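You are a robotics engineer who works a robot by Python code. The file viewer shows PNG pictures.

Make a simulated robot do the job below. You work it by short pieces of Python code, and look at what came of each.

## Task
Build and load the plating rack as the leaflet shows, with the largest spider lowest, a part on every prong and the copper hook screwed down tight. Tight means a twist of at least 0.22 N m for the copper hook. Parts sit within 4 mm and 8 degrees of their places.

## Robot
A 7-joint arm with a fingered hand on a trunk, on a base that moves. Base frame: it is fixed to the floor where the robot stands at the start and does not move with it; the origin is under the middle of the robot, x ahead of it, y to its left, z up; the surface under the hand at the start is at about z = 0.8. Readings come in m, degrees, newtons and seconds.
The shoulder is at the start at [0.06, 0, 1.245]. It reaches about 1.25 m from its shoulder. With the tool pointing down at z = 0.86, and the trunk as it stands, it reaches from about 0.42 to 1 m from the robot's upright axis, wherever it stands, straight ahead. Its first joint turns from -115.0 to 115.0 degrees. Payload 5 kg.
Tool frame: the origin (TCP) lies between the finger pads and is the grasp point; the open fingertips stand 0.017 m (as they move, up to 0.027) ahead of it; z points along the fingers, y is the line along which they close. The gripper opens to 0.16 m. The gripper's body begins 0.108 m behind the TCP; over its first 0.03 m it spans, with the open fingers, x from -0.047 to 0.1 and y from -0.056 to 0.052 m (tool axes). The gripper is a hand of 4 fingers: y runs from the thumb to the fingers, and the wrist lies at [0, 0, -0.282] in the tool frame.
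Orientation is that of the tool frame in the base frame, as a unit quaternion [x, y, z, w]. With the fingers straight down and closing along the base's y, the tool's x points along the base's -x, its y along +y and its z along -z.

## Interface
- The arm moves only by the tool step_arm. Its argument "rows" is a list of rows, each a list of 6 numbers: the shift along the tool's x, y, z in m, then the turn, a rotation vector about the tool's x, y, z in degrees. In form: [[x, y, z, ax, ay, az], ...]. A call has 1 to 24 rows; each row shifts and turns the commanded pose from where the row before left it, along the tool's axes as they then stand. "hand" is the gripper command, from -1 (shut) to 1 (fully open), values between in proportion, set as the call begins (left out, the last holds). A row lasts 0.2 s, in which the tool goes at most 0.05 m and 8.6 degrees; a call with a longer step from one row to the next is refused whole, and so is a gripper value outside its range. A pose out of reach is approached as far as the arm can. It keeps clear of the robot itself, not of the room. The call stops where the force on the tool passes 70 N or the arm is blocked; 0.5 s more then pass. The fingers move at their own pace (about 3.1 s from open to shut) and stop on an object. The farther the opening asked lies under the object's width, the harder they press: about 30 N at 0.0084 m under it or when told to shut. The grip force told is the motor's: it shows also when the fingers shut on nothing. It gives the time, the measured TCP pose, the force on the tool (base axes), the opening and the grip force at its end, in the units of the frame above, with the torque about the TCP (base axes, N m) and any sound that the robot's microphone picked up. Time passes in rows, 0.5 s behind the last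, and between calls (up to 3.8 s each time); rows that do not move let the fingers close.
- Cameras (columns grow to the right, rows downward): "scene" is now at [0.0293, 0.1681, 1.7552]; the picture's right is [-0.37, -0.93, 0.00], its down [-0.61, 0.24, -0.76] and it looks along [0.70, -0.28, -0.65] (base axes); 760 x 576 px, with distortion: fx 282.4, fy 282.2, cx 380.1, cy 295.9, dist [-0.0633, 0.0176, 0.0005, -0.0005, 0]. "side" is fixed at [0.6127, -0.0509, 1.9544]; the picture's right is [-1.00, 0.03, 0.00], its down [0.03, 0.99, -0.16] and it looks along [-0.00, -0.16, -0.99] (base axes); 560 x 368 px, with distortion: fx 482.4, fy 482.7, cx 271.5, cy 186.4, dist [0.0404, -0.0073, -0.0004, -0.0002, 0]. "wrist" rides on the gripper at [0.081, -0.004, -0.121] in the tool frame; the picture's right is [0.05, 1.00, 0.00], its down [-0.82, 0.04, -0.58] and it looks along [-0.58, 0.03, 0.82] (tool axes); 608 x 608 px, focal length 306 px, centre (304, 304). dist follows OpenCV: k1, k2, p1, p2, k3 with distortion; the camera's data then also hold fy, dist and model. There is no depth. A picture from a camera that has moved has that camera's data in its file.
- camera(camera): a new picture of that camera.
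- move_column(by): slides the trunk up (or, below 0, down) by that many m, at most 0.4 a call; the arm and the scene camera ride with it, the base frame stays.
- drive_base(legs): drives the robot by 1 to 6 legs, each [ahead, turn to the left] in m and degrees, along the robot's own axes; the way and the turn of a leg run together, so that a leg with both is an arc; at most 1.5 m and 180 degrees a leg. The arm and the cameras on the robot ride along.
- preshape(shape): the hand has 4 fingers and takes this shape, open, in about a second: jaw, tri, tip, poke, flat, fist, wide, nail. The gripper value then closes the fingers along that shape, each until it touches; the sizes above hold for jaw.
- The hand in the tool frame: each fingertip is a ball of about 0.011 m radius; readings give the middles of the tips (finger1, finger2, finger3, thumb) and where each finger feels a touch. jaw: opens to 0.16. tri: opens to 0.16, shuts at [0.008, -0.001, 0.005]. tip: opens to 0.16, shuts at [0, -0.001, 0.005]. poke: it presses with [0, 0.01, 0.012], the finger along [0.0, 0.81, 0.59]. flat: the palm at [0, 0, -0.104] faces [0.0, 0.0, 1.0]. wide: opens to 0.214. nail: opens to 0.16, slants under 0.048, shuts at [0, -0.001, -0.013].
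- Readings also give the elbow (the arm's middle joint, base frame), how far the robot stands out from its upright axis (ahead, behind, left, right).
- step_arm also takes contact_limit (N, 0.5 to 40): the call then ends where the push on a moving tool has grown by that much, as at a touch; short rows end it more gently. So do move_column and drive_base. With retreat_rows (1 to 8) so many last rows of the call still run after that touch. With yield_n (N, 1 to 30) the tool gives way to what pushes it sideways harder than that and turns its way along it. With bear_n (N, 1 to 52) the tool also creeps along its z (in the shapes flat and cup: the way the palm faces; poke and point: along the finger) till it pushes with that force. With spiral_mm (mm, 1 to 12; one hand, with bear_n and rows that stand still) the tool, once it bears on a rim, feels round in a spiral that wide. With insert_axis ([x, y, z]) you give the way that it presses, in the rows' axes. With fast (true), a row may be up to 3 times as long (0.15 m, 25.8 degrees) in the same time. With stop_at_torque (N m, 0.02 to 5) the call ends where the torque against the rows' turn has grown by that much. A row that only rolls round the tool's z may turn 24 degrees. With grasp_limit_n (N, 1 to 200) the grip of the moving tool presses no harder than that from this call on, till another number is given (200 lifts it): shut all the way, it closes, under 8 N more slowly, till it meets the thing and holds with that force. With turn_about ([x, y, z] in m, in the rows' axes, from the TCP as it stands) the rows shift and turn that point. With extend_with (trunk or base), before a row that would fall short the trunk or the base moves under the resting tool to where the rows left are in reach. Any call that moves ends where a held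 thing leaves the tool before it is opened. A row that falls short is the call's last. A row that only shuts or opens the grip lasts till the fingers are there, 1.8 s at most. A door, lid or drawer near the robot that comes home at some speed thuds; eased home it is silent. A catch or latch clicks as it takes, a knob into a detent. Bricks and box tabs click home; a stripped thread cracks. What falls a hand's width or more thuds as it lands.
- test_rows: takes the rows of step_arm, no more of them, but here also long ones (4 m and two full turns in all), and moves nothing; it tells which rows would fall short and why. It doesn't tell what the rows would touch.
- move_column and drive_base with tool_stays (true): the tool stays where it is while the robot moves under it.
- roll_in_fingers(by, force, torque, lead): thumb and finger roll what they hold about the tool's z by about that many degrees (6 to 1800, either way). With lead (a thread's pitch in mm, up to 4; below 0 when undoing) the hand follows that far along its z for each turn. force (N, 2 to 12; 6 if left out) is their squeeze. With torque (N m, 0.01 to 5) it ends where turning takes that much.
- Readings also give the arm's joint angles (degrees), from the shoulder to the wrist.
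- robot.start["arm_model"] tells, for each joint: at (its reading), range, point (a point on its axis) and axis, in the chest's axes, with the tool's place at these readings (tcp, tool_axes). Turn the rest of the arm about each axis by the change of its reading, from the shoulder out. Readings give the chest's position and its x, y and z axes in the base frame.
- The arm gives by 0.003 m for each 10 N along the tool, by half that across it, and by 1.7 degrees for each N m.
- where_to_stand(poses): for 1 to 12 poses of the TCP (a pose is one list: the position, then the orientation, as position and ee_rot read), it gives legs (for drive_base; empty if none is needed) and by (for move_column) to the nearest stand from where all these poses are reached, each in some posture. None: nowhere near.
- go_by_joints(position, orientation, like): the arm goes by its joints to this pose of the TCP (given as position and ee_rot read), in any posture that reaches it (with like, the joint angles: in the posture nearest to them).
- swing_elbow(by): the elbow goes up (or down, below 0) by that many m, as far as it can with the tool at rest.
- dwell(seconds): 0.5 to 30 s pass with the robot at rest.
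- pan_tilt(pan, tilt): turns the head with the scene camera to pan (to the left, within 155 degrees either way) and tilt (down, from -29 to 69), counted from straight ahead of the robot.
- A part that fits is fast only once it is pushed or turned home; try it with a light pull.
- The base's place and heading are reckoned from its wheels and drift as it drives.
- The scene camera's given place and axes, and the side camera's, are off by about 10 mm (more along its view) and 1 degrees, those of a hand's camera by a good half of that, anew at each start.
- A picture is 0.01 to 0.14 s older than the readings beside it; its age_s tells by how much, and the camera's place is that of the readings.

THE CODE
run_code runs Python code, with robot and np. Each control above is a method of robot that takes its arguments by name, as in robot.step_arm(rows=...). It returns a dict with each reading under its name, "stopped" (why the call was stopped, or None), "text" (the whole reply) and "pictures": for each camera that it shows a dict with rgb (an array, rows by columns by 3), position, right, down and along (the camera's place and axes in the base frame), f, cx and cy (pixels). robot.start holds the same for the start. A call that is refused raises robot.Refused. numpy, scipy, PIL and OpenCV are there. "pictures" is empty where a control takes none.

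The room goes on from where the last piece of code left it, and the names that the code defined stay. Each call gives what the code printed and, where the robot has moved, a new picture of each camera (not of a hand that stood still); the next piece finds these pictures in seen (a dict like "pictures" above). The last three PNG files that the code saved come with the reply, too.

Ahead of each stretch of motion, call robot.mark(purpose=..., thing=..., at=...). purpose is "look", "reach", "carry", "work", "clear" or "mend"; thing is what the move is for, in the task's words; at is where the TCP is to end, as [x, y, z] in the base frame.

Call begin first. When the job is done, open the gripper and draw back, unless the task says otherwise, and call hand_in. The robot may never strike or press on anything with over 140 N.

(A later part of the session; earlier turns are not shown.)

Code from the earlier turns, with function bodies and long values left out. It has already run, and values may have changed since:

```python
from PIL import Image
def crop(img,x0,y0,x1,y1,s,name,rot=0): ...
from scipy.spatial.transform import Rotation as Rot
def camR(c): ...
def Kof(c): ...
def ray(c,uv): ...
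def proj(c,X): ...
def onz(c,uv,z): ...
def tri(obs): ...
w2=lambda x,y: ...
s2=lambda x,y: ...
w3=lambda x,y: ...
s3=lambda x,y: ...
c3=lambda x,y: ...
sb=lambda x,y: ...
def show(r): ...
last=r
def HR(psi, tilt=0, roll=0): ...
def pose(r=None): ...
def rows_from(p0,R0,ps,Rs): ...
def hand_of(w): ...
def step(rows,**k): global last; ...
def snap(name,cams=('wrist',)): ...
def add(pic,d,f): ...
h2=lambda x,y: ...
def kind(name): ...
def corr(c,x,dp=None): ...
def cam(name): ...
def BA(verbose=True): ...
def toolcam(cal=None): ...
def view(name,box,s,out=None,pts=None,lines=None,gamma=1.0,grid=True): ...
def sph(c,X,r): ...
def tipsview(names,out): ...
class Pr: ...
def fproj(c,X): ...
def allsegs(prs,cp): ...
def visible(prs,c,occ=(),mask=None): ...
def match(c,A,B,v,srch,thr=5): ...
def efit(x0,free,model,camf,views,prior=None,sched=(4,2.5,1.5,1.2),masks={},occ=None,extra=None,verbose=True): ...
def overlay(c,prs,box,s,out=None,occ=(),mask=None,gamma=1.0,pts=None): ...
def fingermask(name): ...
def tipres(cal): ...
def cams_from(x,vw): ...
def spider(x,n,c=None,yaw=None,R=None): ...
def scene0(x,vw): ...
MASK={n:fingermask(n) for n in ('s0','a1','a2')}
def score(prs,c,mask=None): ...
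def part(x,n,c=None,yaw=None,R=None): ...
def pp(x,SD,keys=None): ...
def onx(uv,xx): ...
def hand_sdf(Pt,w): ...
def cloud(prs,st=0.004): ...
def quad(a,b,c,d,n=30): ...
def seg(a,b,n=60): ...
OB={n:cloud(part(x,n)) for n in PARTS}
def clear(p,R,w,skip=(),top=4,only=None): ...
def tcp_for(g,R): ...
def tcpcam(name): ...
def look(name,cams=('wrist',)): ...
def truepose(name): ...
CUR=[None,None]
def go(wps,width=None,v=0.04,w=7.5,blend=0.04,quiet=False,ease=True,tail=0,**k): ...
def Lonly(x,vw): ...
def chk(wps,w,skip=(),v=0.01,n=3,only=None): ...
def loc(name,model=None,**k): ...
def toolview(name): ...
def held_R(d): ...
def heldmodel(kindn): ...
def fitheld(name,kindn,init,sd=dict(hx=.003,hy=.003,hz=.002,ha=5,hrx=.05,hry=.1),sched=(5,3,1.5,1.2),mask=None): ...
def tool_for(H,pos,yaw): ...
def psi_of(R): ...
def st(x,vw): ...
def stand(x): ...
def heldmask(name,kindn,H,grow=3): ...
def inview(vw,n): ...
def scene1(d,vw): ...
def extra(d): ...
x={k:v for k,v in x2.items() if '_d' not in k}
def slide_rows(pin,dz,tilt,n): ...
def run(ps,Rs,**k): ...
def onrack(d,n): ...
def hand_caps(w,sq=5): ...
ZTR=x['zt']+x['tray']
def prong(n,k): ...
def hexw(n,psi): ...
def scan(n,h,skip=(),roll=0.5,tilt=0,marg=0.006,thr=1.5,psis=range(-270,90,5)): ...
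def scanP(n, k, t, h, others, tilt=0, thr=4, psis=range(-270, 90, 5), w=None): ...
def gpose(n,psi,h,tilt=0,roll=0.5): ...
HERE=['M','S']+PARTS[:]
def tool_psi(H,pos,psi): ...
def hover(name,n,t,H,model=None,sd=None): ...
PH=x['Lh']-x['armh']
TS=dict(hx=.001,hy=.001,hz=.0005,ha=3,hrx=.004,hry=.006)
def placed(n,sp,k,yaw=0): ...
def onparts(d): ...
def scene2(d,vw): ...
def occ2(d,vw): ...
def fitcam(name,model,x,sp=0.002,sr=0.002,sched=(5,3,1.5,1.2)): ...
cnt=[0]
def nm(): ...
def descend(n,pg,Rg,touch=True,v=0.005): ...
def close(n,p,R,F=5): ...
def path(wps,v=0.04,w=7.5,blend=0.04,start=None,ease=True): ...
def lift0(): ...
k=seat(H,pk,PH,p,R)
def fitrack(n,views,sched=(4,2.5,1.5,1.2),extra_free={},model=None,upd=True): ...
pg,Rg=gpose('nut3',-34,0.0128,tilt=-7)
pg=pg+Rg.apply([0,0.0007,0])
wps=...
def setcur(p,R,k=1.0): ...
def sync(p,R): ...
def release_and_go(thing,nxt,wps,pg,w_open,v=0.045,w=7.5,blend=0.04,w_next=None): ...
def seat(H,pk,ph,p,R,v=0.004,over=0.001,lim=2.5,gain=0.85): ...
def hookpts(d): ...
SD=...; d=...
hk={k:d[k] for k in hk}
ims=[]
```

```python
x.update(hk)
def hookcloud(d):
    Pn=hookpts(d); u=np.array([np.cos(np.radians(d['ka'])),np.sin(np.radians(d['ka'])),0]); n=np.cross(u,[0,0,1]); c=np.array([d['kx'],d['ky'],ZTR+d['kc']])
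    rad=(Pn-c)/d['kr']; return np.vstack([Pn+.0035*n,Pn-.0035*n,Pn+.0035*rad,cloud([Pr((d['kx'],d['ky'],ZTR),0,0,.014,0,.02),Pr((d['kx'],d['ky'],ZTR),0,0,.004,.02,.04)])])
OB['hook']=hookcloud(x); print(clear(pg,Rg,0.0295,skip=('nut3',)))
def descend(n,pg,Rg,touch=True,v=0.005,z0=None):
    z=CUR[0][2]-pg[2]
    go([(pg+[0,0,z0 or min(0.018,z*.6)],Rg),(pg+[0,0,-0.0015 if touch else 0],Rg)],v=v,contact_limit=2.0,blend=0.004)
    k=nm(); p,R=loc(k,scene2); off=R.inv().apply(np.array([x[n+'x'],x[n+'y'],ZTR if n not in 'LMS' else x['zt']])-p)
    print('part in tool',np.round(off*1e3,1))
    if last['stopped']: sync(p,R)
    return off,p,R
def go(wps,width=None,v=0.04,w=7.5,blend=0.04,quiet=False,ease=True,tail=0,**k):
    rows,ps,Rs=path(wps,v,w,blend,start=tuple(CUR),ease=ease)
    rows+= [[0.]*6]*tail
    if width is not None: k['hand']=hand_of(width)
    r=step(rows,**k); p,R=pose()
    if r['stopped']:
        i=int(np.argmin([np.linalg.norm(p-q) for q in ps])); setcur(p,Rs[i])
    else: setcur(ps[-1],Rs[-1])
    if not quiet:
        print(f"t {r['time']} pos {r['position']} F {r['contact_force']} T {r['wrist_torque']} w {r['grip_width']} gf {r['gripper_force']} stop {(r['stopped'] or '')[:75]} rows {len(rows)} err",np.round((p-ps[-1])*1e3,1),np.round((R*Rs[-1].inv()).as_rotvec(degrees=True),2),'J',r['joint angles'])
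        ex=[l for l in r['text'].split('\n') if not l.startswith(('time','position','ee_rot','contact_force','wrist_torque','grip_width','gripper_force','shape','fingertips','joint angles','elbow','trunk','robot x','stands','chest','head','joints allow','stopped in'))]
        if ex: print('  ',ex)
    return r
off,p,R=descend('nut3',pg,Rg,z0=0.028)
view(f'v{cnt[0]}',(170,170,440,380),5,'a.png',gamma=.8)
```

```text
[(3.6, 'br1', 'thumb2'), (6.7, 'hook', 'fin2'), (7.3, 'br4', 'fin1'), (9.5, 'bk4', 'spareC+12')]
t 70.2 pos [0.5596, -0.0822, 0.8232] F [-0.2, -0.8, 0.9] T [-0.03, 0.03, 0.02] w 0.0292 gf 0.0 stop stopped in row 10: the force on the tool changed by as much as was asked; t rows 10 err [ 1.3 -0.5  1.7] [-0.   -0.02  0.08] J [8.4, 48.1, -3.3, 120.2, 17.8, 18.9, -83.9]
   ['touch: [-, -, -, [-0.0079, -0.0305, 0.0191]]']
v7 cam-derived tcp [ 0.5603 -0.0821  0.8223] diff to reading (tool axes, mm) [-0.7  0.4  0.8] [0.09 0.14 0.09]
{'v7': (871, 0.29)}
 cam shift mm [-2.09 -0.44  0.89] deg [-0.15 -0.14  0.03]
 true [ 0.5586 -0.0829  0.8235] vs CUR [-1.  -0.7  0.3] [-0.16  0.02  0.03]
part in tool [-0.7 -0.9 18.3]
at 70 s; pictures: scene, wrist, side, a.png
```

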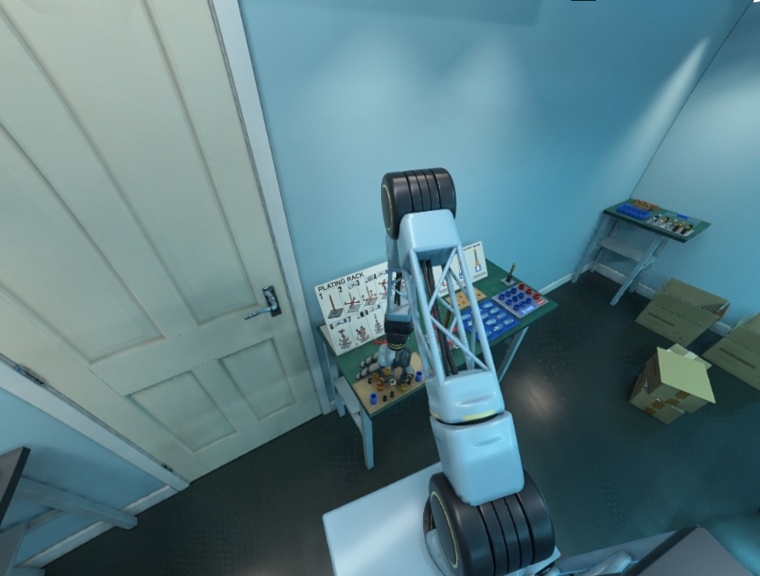

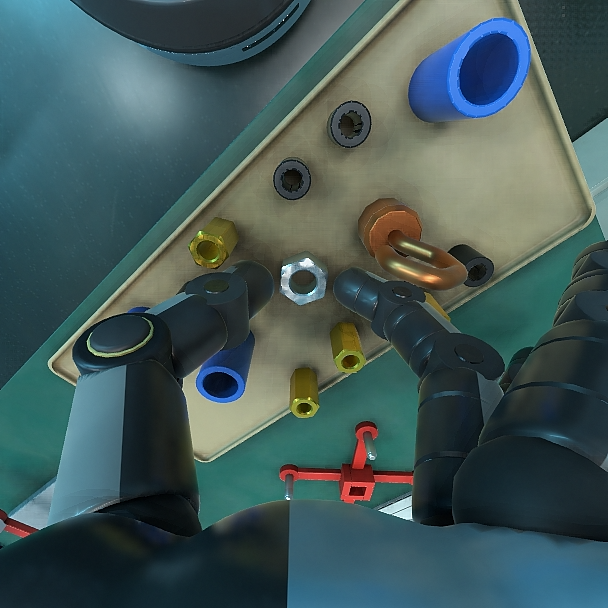

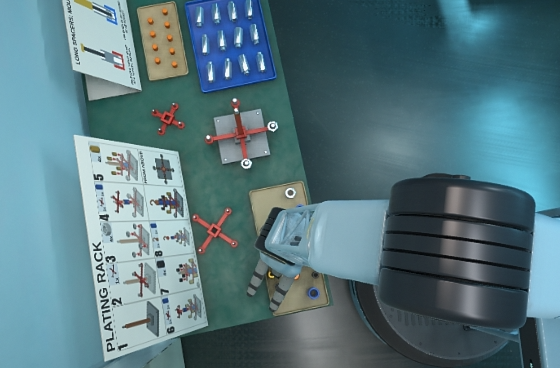

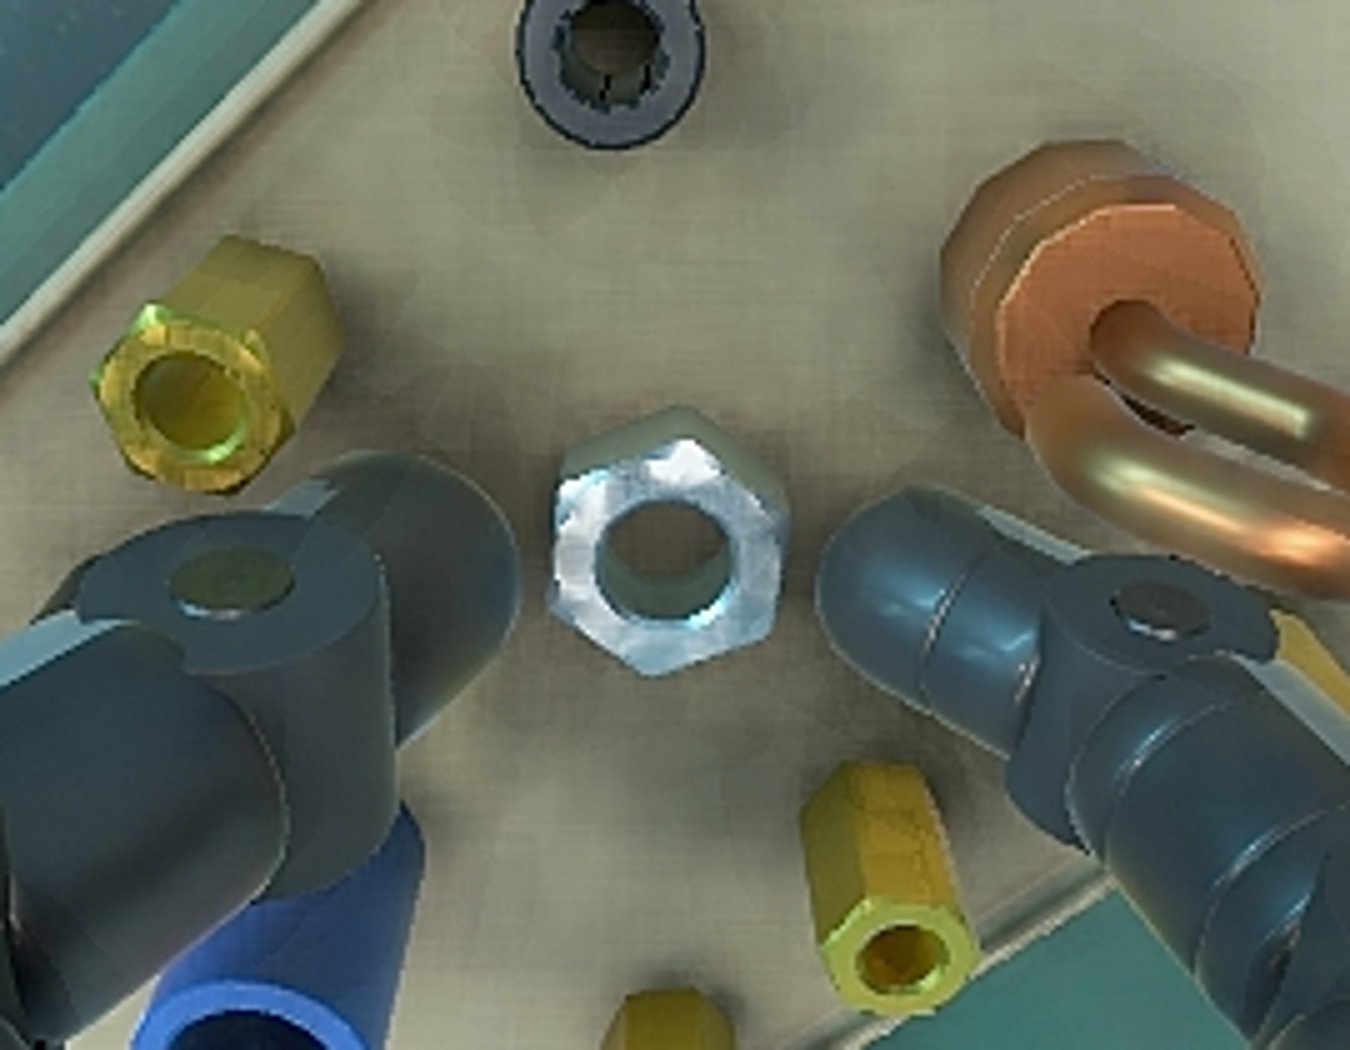

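```python
def close(n,p,R,F=5,width=0.0,tail=0):
    go([tuple(CUR)],width=width,grasp_limit_n=F,tail=tail); print(last['fingertips'])
    off=R.inv().apply(np.array([x[n+'x'],x[n+'y'],ZTR if n not in 'LMS' else x['zt']])-p)
    Rp=R.inv()*Rot.from_euler('z',x.get(n+'a',0),degrees=True)   # part in tool
    zax=Rp.apply([0,0,1]); z0=np.array([0,0,-1.]); ax=np.cross(z0,zax); rv=ax/max(np.linalg.norm(ax),1e-9)*np.arcsin(np.linalg.norm(ax))
    H=dict(hx=off[0],hy=off[1]*0.3-0.0005,hz=off[2],hrx=rv[0],hry=rv[1]); H['ha']=(Rot.from_matrix(held_R(H)).inv()*Rp).as_rotvec(degrees=True)[2]
    HERE.remove(n); OB.pop(n)
    k=nm(); look(k); H=fitheld(k,n,H,sd=TS if n not in 'LMS' else dict(hx=.002,hy=.002,hz=.001,ha=5,hrx=.03,hry=.05),sched=(3,1.5,1.2))
    overlay(toolview(k),heldmodel(n)({**x,**H},0),(220,200,390,350) if n not in 'LMS' else (140,140,480,400),7 if n not in 'LMS' else 3.5,'a.png',mask=MASK[k],gamma=.8)
    return H
H=close('nut3',p,R,width=0.012)
SQ=[10]
pk=prong('L',0); pt,Rt=tool_psi(H,pk+[0,0,PH+0.008],-23); o=Rt.apply([0,1,0])
wps=lift0()+[(CUR[0]+[0.002,-0.002,0.095],CUR[1]),((0.70,-0.21,0.95),HR(-28,-7,.5)),(pt+[0.004,0.04,0.055],Rt),(pt+[0.002,0,0.025],Rt,0.025),(pt,Rt,0.012)]
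chk(wps,0.022,n=5)
print(robot.test_rows(rows=path(wps,start=tuple(CUR))[0])['text'])
```

```text
t 71.5 pos [0.5596, -0.0823, 0.8231] F [-1.1, -0.3, 0.9] T [-0.01, 0.02, 0.01] w 0.0196 gf 5.6 stop  rows 1 err [ 1.   0.6 -0.4] [ 0.04 -0.02  0.07] J [8.4, 48.1, -3.3, 120.2, 17.8, 18.9, -83.9]
   ['mean force: [-0.18, -0.24, 0.52]', 'touch: [-, [0.0011, 0.012, 0.0069], -, [-0.0026, -0.0153, 0.0078]]']
[[0.0302, 0.1127, -0.0047], [0.0, 0.0188, 0.0066], [-0.0298, 0.1137, -0.0042], [-0.0005, -0.0239, 0.004]]
v8 cam-derived tcp [ 0.5603 -0.0822  0.8222] diff to reading (tool axes, mm) [-0.6  0.5  0.8] [0.08 0.14 0.09]
{'v8': (69, 0.41)}
 held [-0.45 -1.14 18.2 ] yaw 82.6 tilt [ 0.36 -6.84] sd {'hx': np.float64(0.25), 'hy': np.float64(0.08), 'hz': np.float64(0.39), 'ha': np.float64(1.2), 'hrx': np.float64(3.84), 'hry': np.float64(5.6)}
clear [(-1.6, 'bk4', 'spareD+12', '1/51'), (3.4, 'rim', 'spareD-12', '1/51'), (5.8, 'br1', 'thumb2', '1/51'), (5.9, 'hook', 'spareD+11', '1/51'), (8.9, 'br4', 'spareD-12', '3/51')]
every row is in reach
fingertips at the last pose, as now bent (base frame): [[0.77, -0.241, 0.891], [0.759, -0.338, 0.876], [0.825, -0.264, 0.884], [0.743, -0.378, 0.877]]
at 72 s; pictures: scene, wrist, side, a.png
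```

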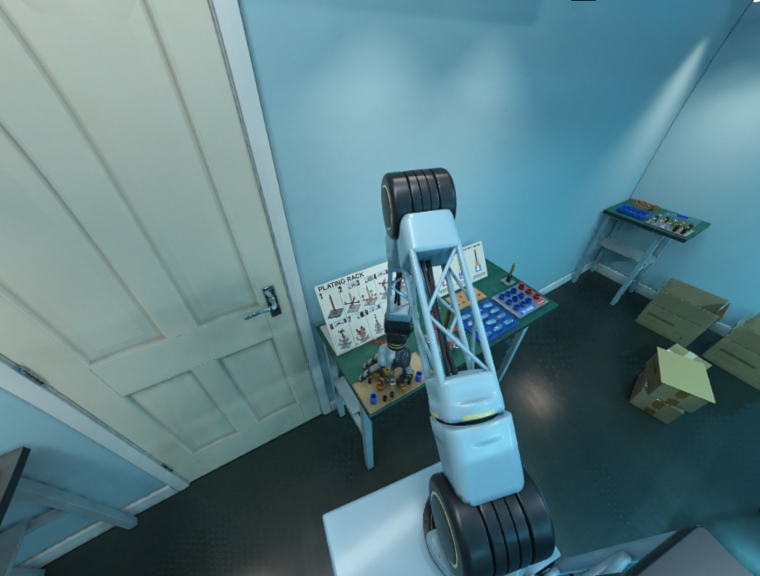

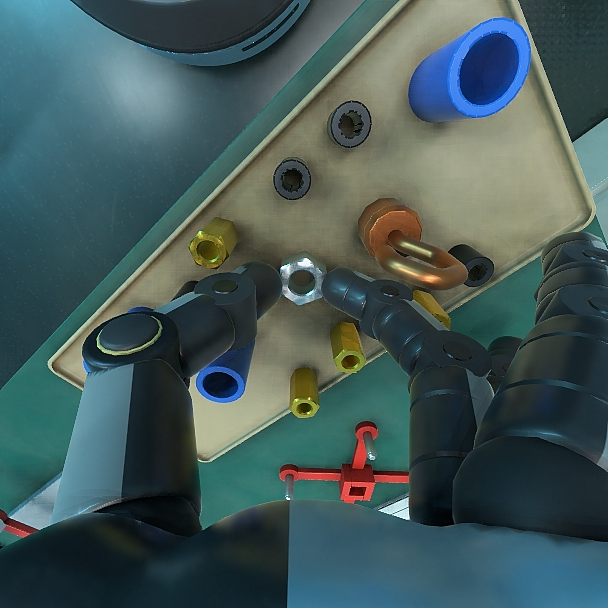

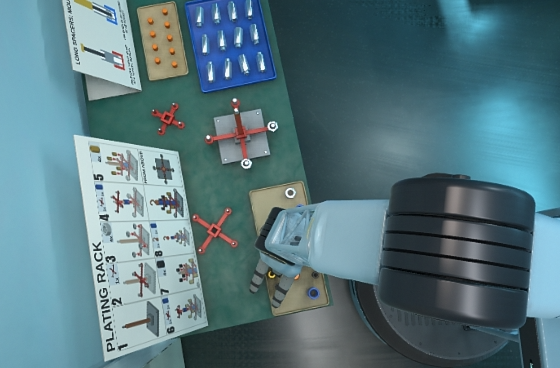

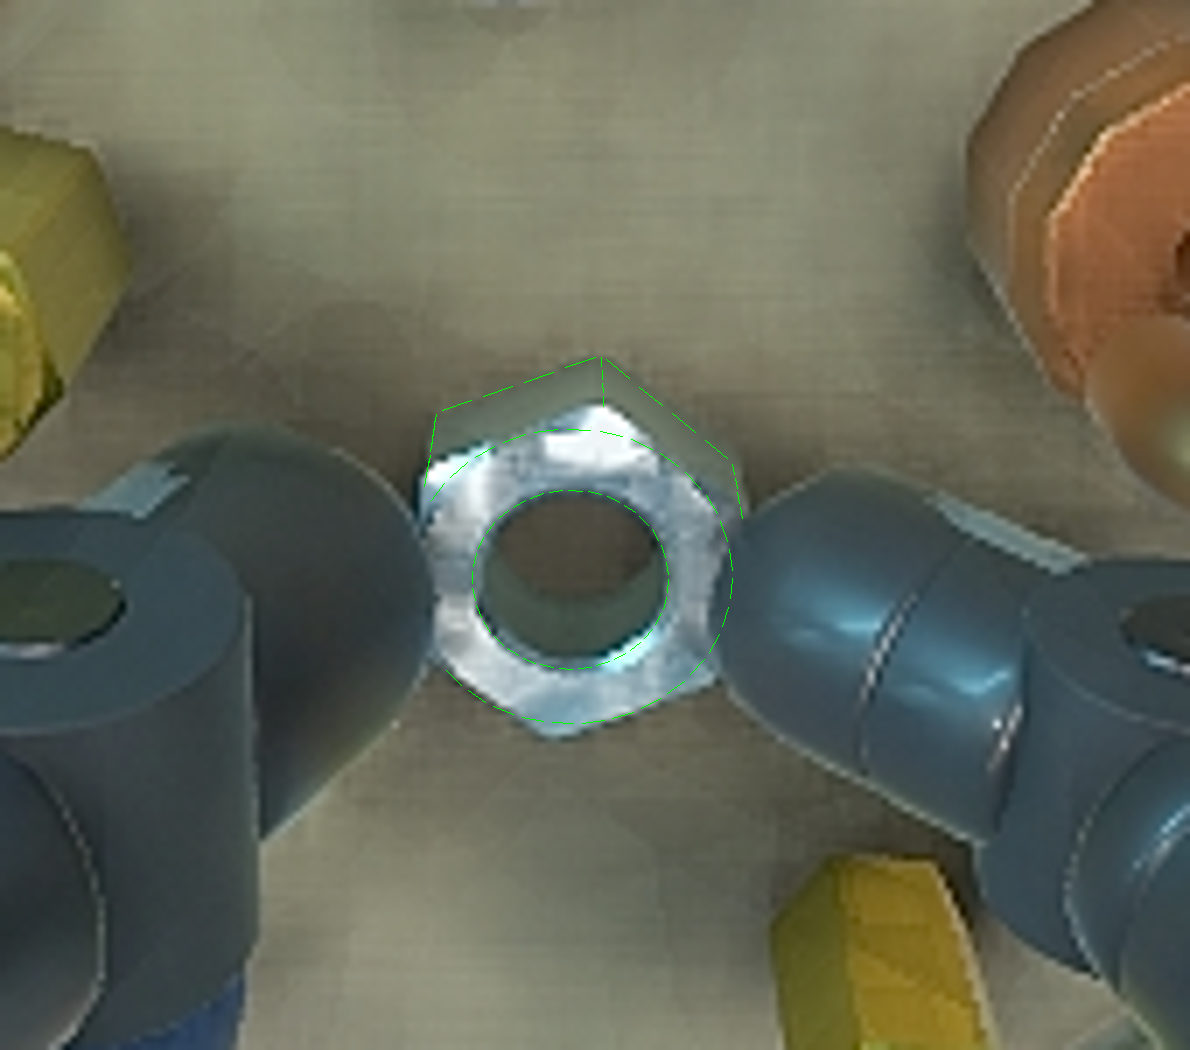

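```python
wps=[(CUR[0]+[0,0,0.025],CUR[1],0.016)]+wps[2:]
robot.mark(purpose='carry',thing='nut',at=[float(a) for a in pk+[0,0,.018]])
go(wps,v=0.045,blend=0.04); print(last['fingertips'])
H,p,R=hover(nm(),'L','nut3',H,sd=TS)
```

```text
t 75.2 pos [0.7537, -0.356, 0.8822] F [0.0, 0.1, -0.5] T [0.01, 0.02, 0.03] w 0.0195 gf 5.3 stop  rows 16 err [2.9 1.2 0.7] [ 0.06 -0.23 -0.1 ] J [23.3, 60.4, -6.6, 74.5, 7.5, 52.2, -98.9]
   ['touch: [-, [0.0009, 0.0108, 0.007], -, [-0.0009, -0.0134, 0.0074]]']
[[0.0296, 0.0998, 0.0018], [0.0, 0.0188, 0.0066], [-0.0293, 0.1026, 0.0013], [-0.0005, -0.0239, 0.004]]
v9 cam-derived tcp [ 0.7538 -0.3564  0.8797] diff to reading (tool axes, mm) [-0.5 -0.4  2.5] [-0.07  0.1  -0.08]
{'v9': (68, 0.41)}
 held [-0.26 -1.14 18.37] yaw 81.5 tilt [ 0.31 -6.8 ] sd {'hx': np.float64(0.24), 'hy': np.float64(0.09), 'hz': np.float64(0.39), 'ha': np.float64(0.91), 'hrx': np.float64(3.85), 'hry': np.float64(5.46)}
{'v9': (941, 0.28)}
 cam shift mm [-1.27  0.7   0.74] deg [-0.02 -0.21  0.01]
 true [ 0.753  -0.3557  0.8807] vs CUR [ 2.2  1.5 -0.8] vs reading [-0.7  0.3 -1.5] [ 0.15 -0.38 -0.02]
at 75 s; pictures: scene, wrist, side, a.png
```

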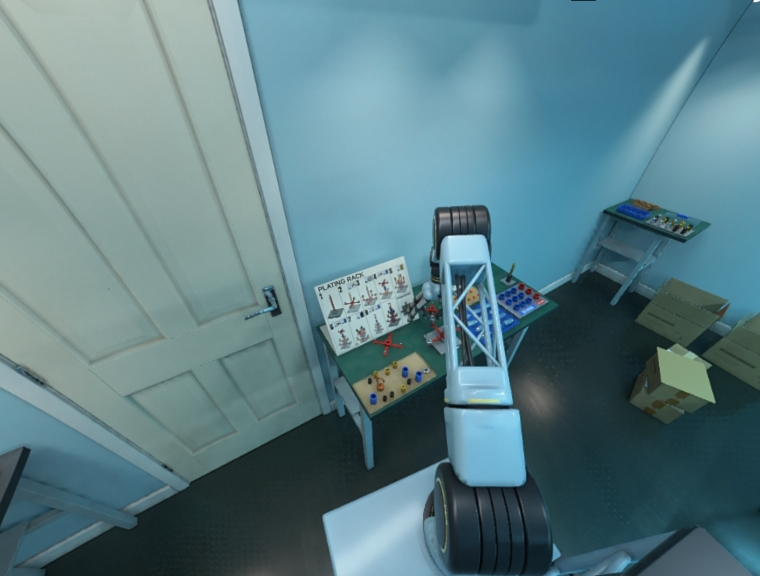

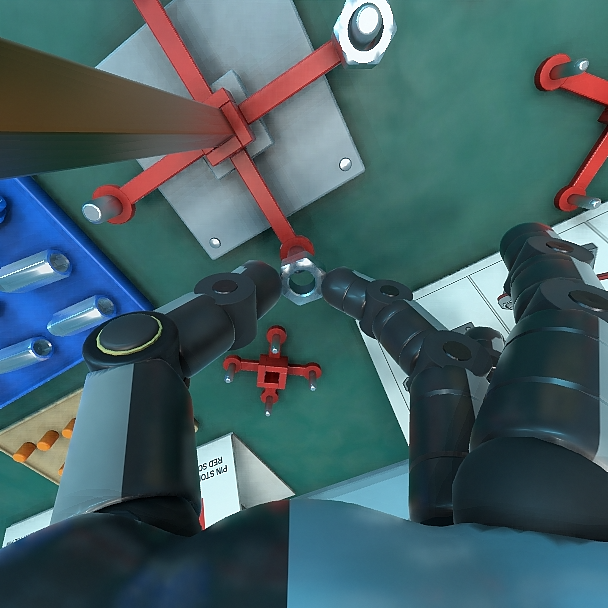

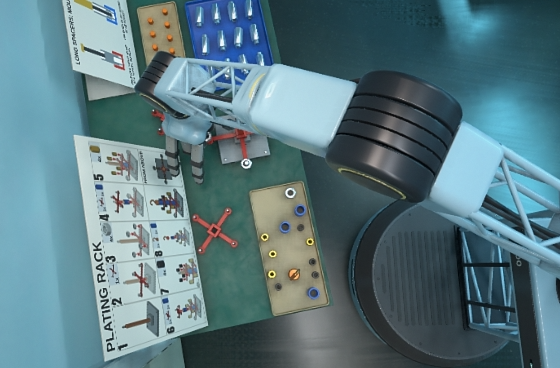

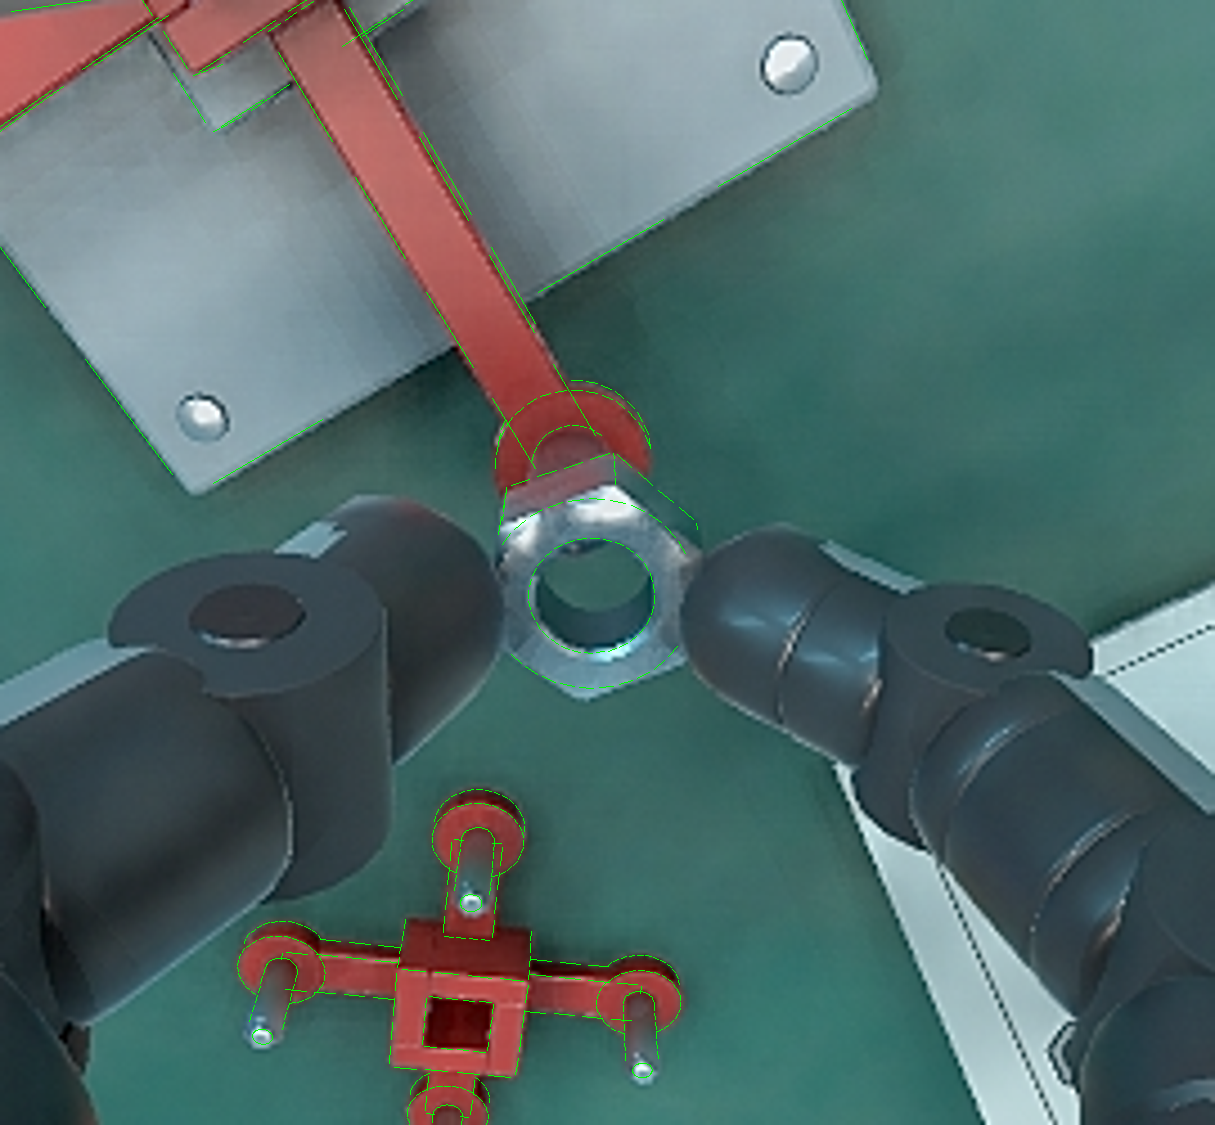

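```python
def prongd(d,n,k,h=0.):
    a=np.radians(d[n+'a']+90*k); Rt_=Rot.from_rotvec([d.get(n+'rx',0),d.get(n+'ry',0),0])
    return np.array([d[n+'x'],d[n+'y'],d[n+'z']])+Rt_.apply([d[n+'r']*np.cos(a),d[n+'r']*np.sin(a),d['armh']+h])
k=f'v{cnt[0]}'
d,SD=fitrack('L',[k],extra_free=dict(Lrx=.02,Lry=.02)); p,R=truepose(k)
pk=prongd(d,'L',0,PH)-[0,0,PH]; print(pk,prong('L',0),p)
k=seat(H,pk,PH,p,R)
```

```text
{'v9': (950, 0.24)}
Lx 671.87±0.05; Ly -370.43±0.07; Lz 830.72±0.19; La 9.23±0.03; Lrx -4.89±2.44; Lry -7.95±2.88
[ 0.7487 -0.3578  0.8359] [ 0.7489 -0.3579  0.8355] [ 0.7529 -0.3557  0.8809]
correction mm [ -2.1  -1.9 -26.7]
t 77.3 pos [0.7512, -0.3587, 0.854] F [0.3, 0.2, 1.1] T [0.0, 0.06, 0.03] w 0.0197 gf 5.3 stop  rows 9 err [ 0.1 -1.4  0.8] [ 0.03 -0.12 -0.09] J [23.1, 62.6, -7.4, 74.0, 8.7, 50.7, -99.9]
   ['touch: [-, [0.0014, 0.0114, 0.0073], -, [-0.0013, -0.0126, 0.0061]]']
v10 cam-derived tcp [ 0.7515 -0.359   0.8533] diff to reading (tool axes, mm) [-0.5 -0.2  0.6] [-0.06  0.14 -0.04]
at 77 s; pictures: scene, wrist, side, a.png
```

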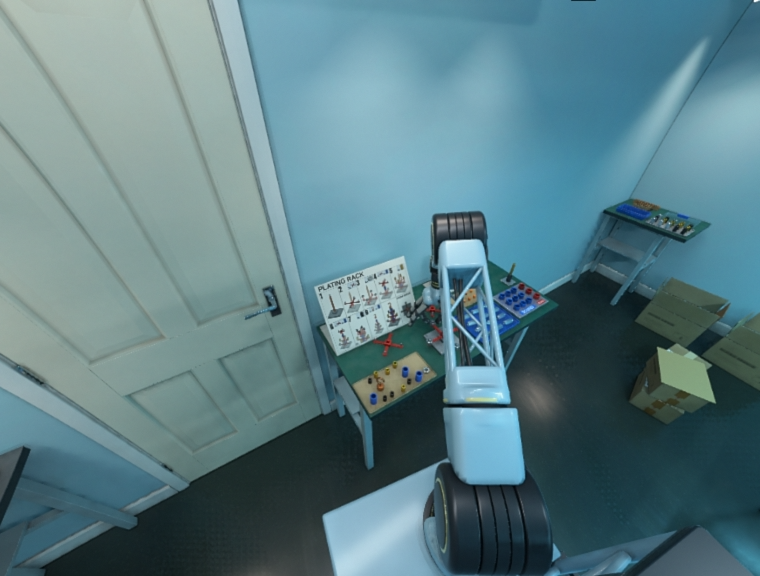

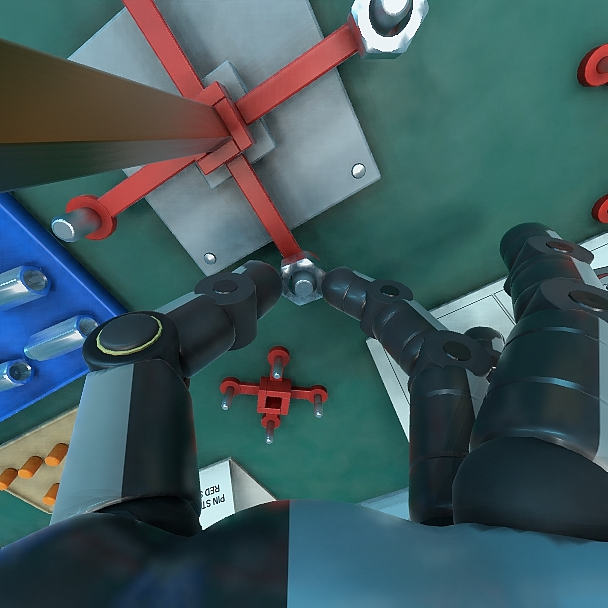

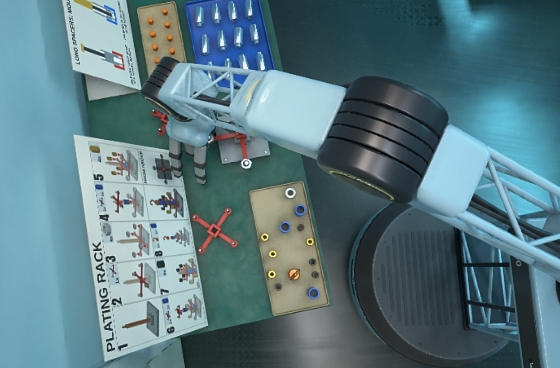

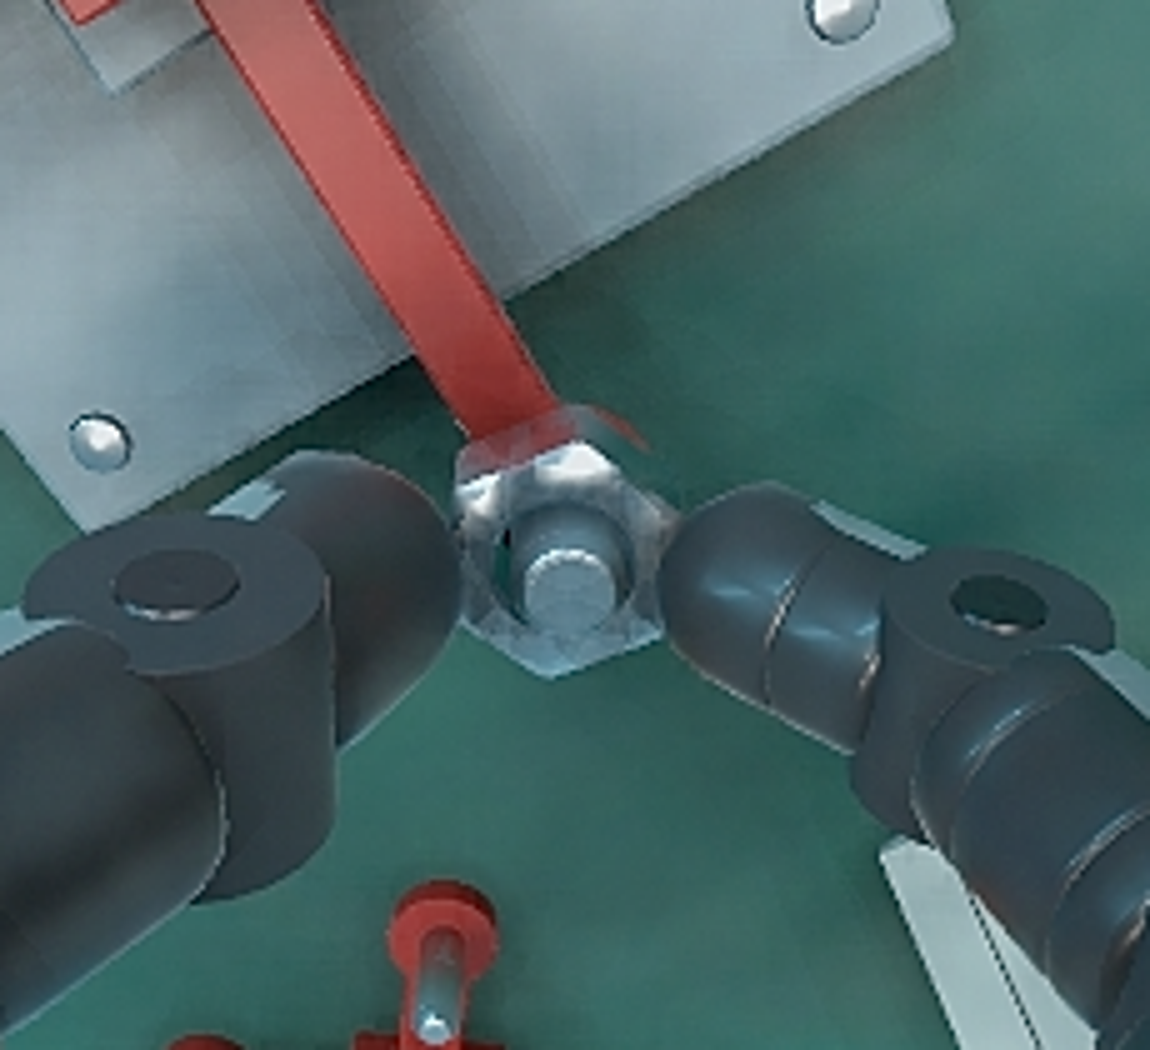

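```python
MASK[k]|=heldmask(k,'nut3',H); placed('nut3','L',0,H['ha']-23)
d,SD=fitrack('L',[k],extra_free=dict(Lrx=.02,Lry=.02)); sync(*truepose(k))
SQ=[5]
pg,Rg=gpose('nut1',-74,0.012)
wps=[(CUR[0]+[0.001,0.002,0.035],CUR[1],0.025),(CUR[0]+[0.002,0.05,0.07],CUR[1]),((0.69,-0.215,0.93),HR(-42,-4,.5)),(pg+[0.01,0,0.075],Rg),(pg+[0,0,0.03],Rg,0.02)]
chk(wps,0.031,n=5); print([clear(pg+[0,0,dz],Rg,0.030,skip=('nut1',),top=3) for dz in (0,.01)])
```

```text
{'v10': (669, 0.26)}
Lx 671.49±0.06; Ly -370.40±0.08; Lz 831.58±0.20; La 9.49±0.04; Lrx -8.76±2.46; Lry 7.33±2.85
clear [(4.6, 'nut3', 'thumb2', '1/40'), (9.9, 'L', 'thumb2', '1/40'), (11.1, 'stand', 'cam', '1/40'), (13.2, 'leaflet', 'spare-12', '1/40'), (21.8, 'nut1', 'fnail', '40/40')]
[[(2.2, 'rim', 'thumb2'), (28.9, 'M', 'spare-12'), (28.9, 'sp1', 'thumb2')], [(7.8, 'rim', 'tnail'), (28.9, 'sp1', 'thumb2'), (33.0, 'M', 'spare-12')]]
at 77 s; pictures: none, as the robot has not moved
```

```python
n=release_and_go('nut','nut',wps,pg,0.031)
off,p,R=descend('nut1',pg,Rg)
if abs(off[0])<0.002 and abs(off[1]+.001)<0.0025 and off[2]<0.0192: H=close('nut1',p,R,tail=1)
```

```text
released: w 0.0305 F [0.0, -1.0, 0.4] None []
t 82.0 pos [0.5572, -0.2244, 0.8537] F [-0.1, -0.6, -1.0] T [-0.01, 0.0, -0.01] w 0.0321 gf 0.1 stop  rows 14 err [-0.9  0.8  1.4] [-0.02  0.25  0.1 ] J [15.1, 45.3, -10.9, 120.0, 27.9, 17.0, -65.8]
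v11 cam-derived tcp [ 0.5568 -0.2259  0.8531] diff to reading (tool axes, mm) [-1.3 -0.8  0.6] [0.16 0.11 0.11]
{'v11': (738, 0.3)}
 cam shift mm [ 0.47  1.   -0.34] deg [-0.04 -0.11  0.02]
 true [ 0.5576 -0.2249  0.8529] vs CUR [-0.5  0.3  0.6] [-0.    0.32  0.01]
t 84.3 pos [0.5585, -0.2243, 0.8226] F [-0.6, -0.3, 0.6] T [-0.02, 0.04, 0.04] w 0.0321 gf 0.2 stop stopped in row 8: the force on the tool changed by as much as was asked; th rows 8 err [0.4 0.9 1.8] [-0.12  0.32  0.1 ] J [16.7, 48.6, -8.8, 119.0, 28.3, 14.3, -66.1]
   ['touch: [-, -, -, [-0.0009, -0.0323, 0.0188]]']
v12 cam-derived tcp [ 0.5584 -0.2245  0.8211] diff to reading (tool axes, mm) [-0.2 -0.2  1.5] [0.06 0.05 0.09]
{'v12': (454, 0.29)}
 cam shift mm [-0.21  0.69  1.03] deg [ 0.   -0.02 -0.02]
 true [ 0.5582 -0.2238  0.8221] vs CUR [-0.3  0.5 -0.5] [-0.08  0.38 -0.  ]
part in tool [-1.3 -1.4 16.9]
t 85.6 pos [0.5584, -0.2243, 0.8229] F [-1.5, 0.5, 1.7] T [0.01, 0.04, 0.03] w 0.021 gf 4.7 stop  rows 2 err [ 0.2 -0.5  0.8] [-0.    0.14  0.1 ] J [16.7, 48.6, -8.8, 119.0, 28.3, 14.3, -66.2]
   ['mean force: [-0.35, -0.34, 1.18]', 'touch: [-, [-0.0017, 0.0136, 0.0059], -, [0.0015, -0.0149, 0.009]]']
[[0.0303, 0.115, -0.0069], [0.0009, 0.0211, 0.0059], [-0.0297, 0.115, -0.0073], [0.0003, -0.0215, 0.0043]]
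v13 cam-derived tcp [ 0.5583 -0.2245  0.8214] diff to reading (tool axes, mm) [-0.1 -0.2  1.5] [ 0.14 -0.01  0.09]
{'v13': (42, 0.36)}
 held [-1.48  0.27 16.98] yaw 94.0 tilt [0.16 0.07] sd {'hx': np.float64(0.28), 'hy': np.float64(0.13), 'hz': np.float64(0.41), 'ha': np.float64(1.05), 'hrx': np.float64(3.91), 'hry': np.float64(5.44)}
at 86 s; pictures: scene, wrist, side, a.png
```

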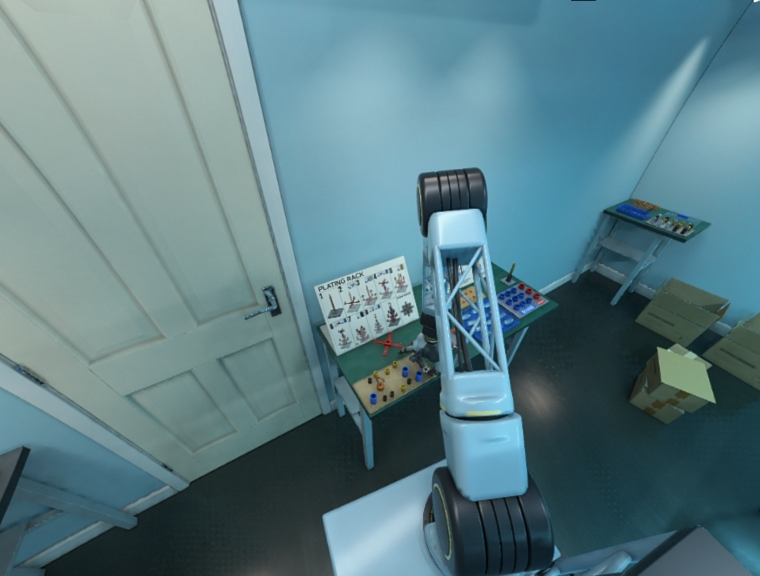

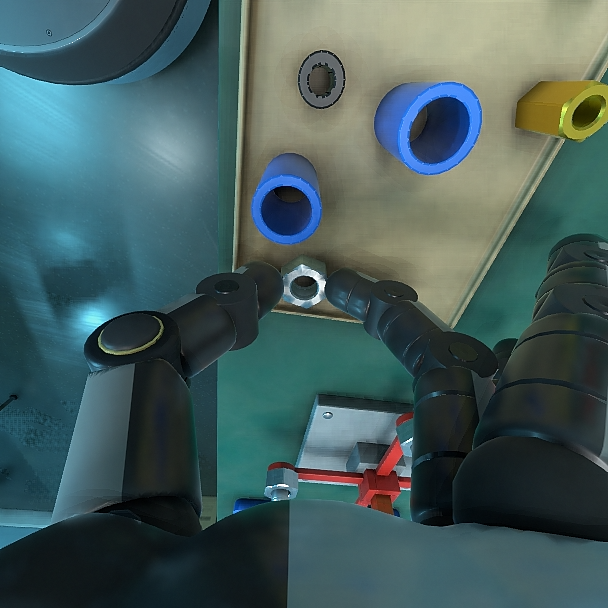

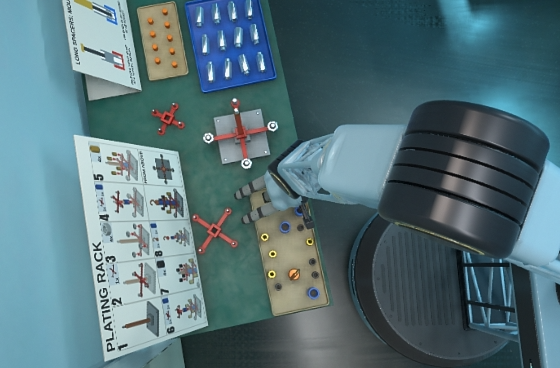

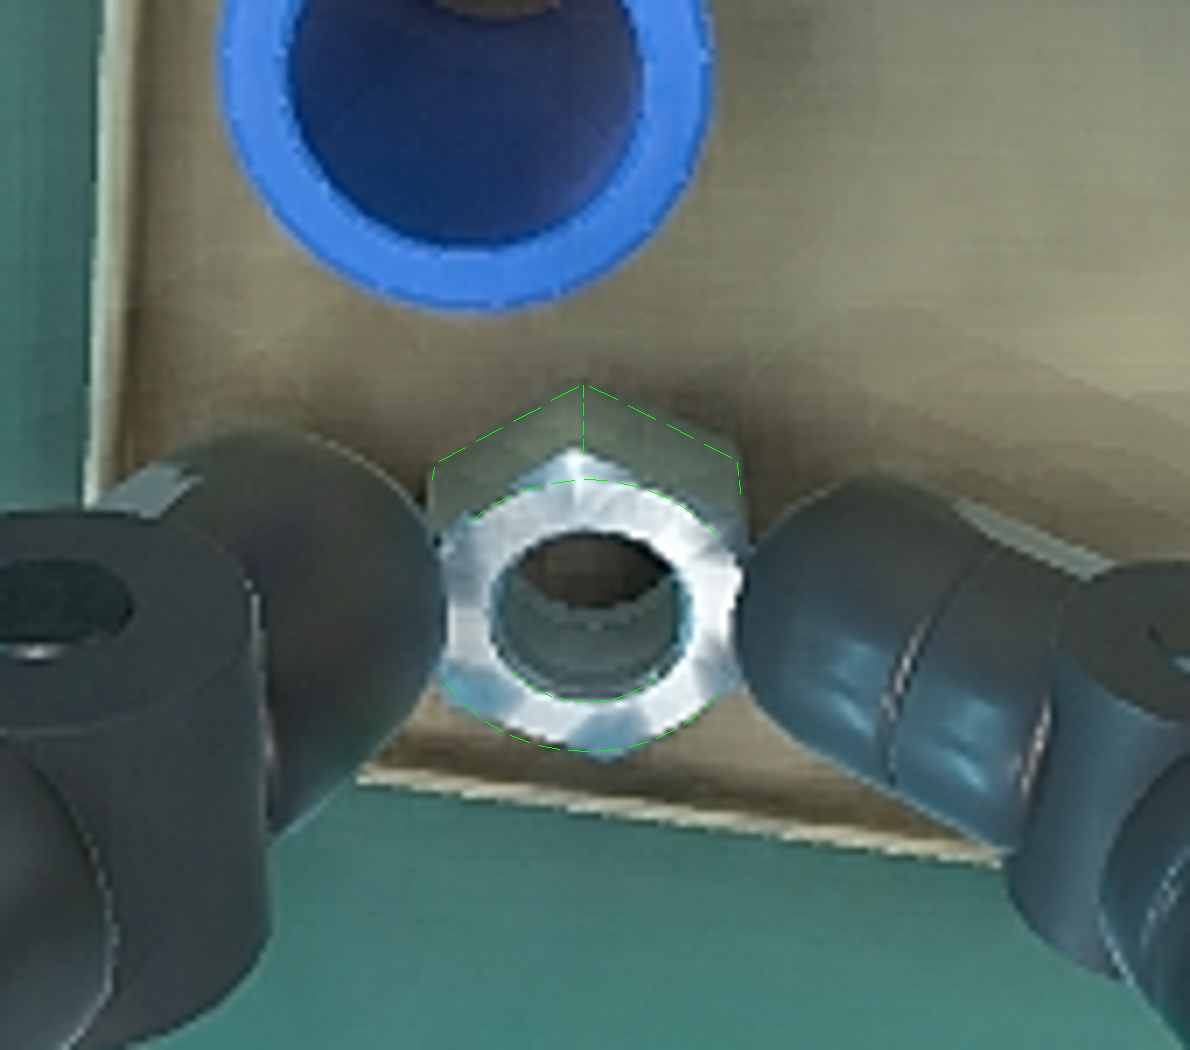

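```python
SQ=[10]
pk=prong('L',3); pt,Rt=tool_psi(H,pk+[0,0,PH+0.008],-110)
wps=lift0()+[(CUR[0]+[-0.005,-0.01,0.07],HR(-80,0,.5)),((0.53,-0.34,0.93),HR(-100,0,.5)),((0.575,-0.435,0.945),Rt),(pt+[-0.008,-0.006,0.06],Rt),(pt+[0,0,0.02],Rt,0.025),(pt,Rt,0.012)]
chk(wps[1:],0.022,n=5)
r=robot.test_rows(rows=path(wps,v=0.045,start=tuple(CUR))[0]); print(r['text'].split('\n')[0])
```

```text
clear [(-9.8, 'stand', 'spare+12', '24/48'), (1.7, 'rim', 'spareD-12', '1/48'), (14.6, 'L', 'fin2', '48/48'), (26.4, 'sp1', 'thumb2', '1/48'), (29.4, 'M', 'spare-12', '1/48')]
every row is in reach
at 86 s; pictures: scene, wrist, side
```

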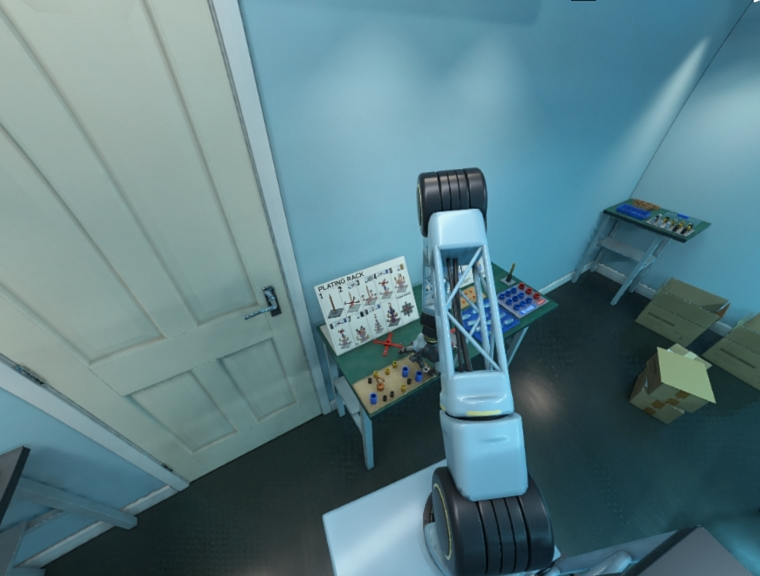

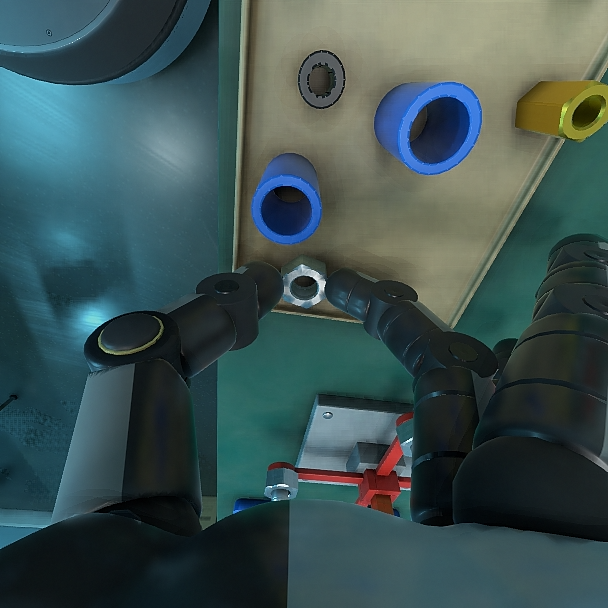

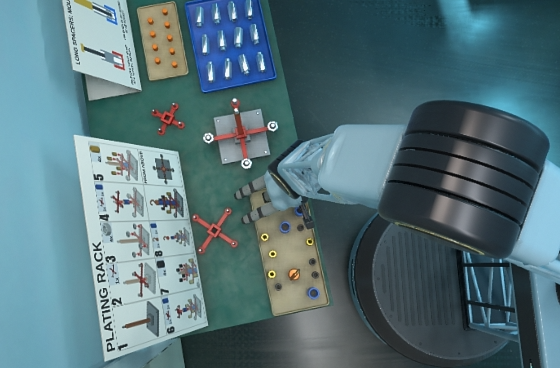

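```python
wps=lift0()+[(CUR[0]+[-0.012,-0.01,0.07],HR(-80,0,.5)),((0.51,-0.33,0.93),HR(-100,0,.5)),((0.53,-0.425,0.945),HR(-112,0,.5)),((0.60,-0.46,0.95),HR(-112,0,.5)),(pt+[-0.004,-0.004,0.062],Rt),(pt+[0,0,0.02],Rt,0.025),(pt,Rt,0.012)]
def minclear(wps,w,skip=(),only=None):
    rows,ps,Rs=path(wps,0.01,3,start=tuple(CUR)); return min((clear(p,R,w,skip,top=1,only=only) or [(99,)])[0]+(i,len(ps)) for i,(p,R) in enumerate(zip(ps,Rs)))
mc=minclear(wps,0.022,skip=('rim',)); print(mc, minclear(wps[:-2],0.022,only=('stand',)))
if mc[0]>7:
    robot.mark(purpose='carry',thing='nut',at=[float(a) for a in pk+[0,0,.018]])
    go(wps,v=0.045,blend=0.04)
    H,p,R=hover(nm(),'L','nut1',H,sd=TS)
```

```text
(8.0, 'stand', 'cam', 51, 53) (8.9, 'stand', 'spare+12', 23, 47)
t 89.7 pos [0.6864, -0.4478, 0.8797] F [0.1, -1.1, -0.2] T [0.01, 0.02, -0.03] w 0.0208 gf 5.4 stop  rows 18 err [ 1.8 -1.9 -0.6] [ 0.16 -0.13  0.05] J [19.7, 59.2, -25.2, 83.8, 31.9, 44.1, -37.3]
   ['touch: [-, [-0.001, 0.0129, 0.0051], -, [0.002, -0.0118, 0.0055]]']
v14 cam-derived tcp [ 0.6863 -0.4496  0.8794] diff to reading (tool axes, mm) [-1.7  0.5  0.3] [ 0.07  0.   -0.02]
{'v14': (51, 0.35)}
 held [-0.69  0.76 17.01] yaw 95.2 tilt [0.13 0.02] sd {'hx': np.float64(0.25), 'hy': np.float64(0.1), 'hz': np.float64(0.39), 'ha': np.float64(0.85), 'hrx': np.float64(3.89), 'hry': np.float64(5.45)}
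{'v14': (421, 0.36)}
 cam shift mm [-0.24  2.16 -0.46] deg [-0.03 -0.06  0.02]
 true [ 0.6863 -0.4475  0.8789] vs CUR [ 1.7 -1.6 -1.4] vs reading [-0.1  0.3 -0.8] [ 0.15 -0.13  0.09]
at 90 s; pictures: scene, wrist, side, a.png
```

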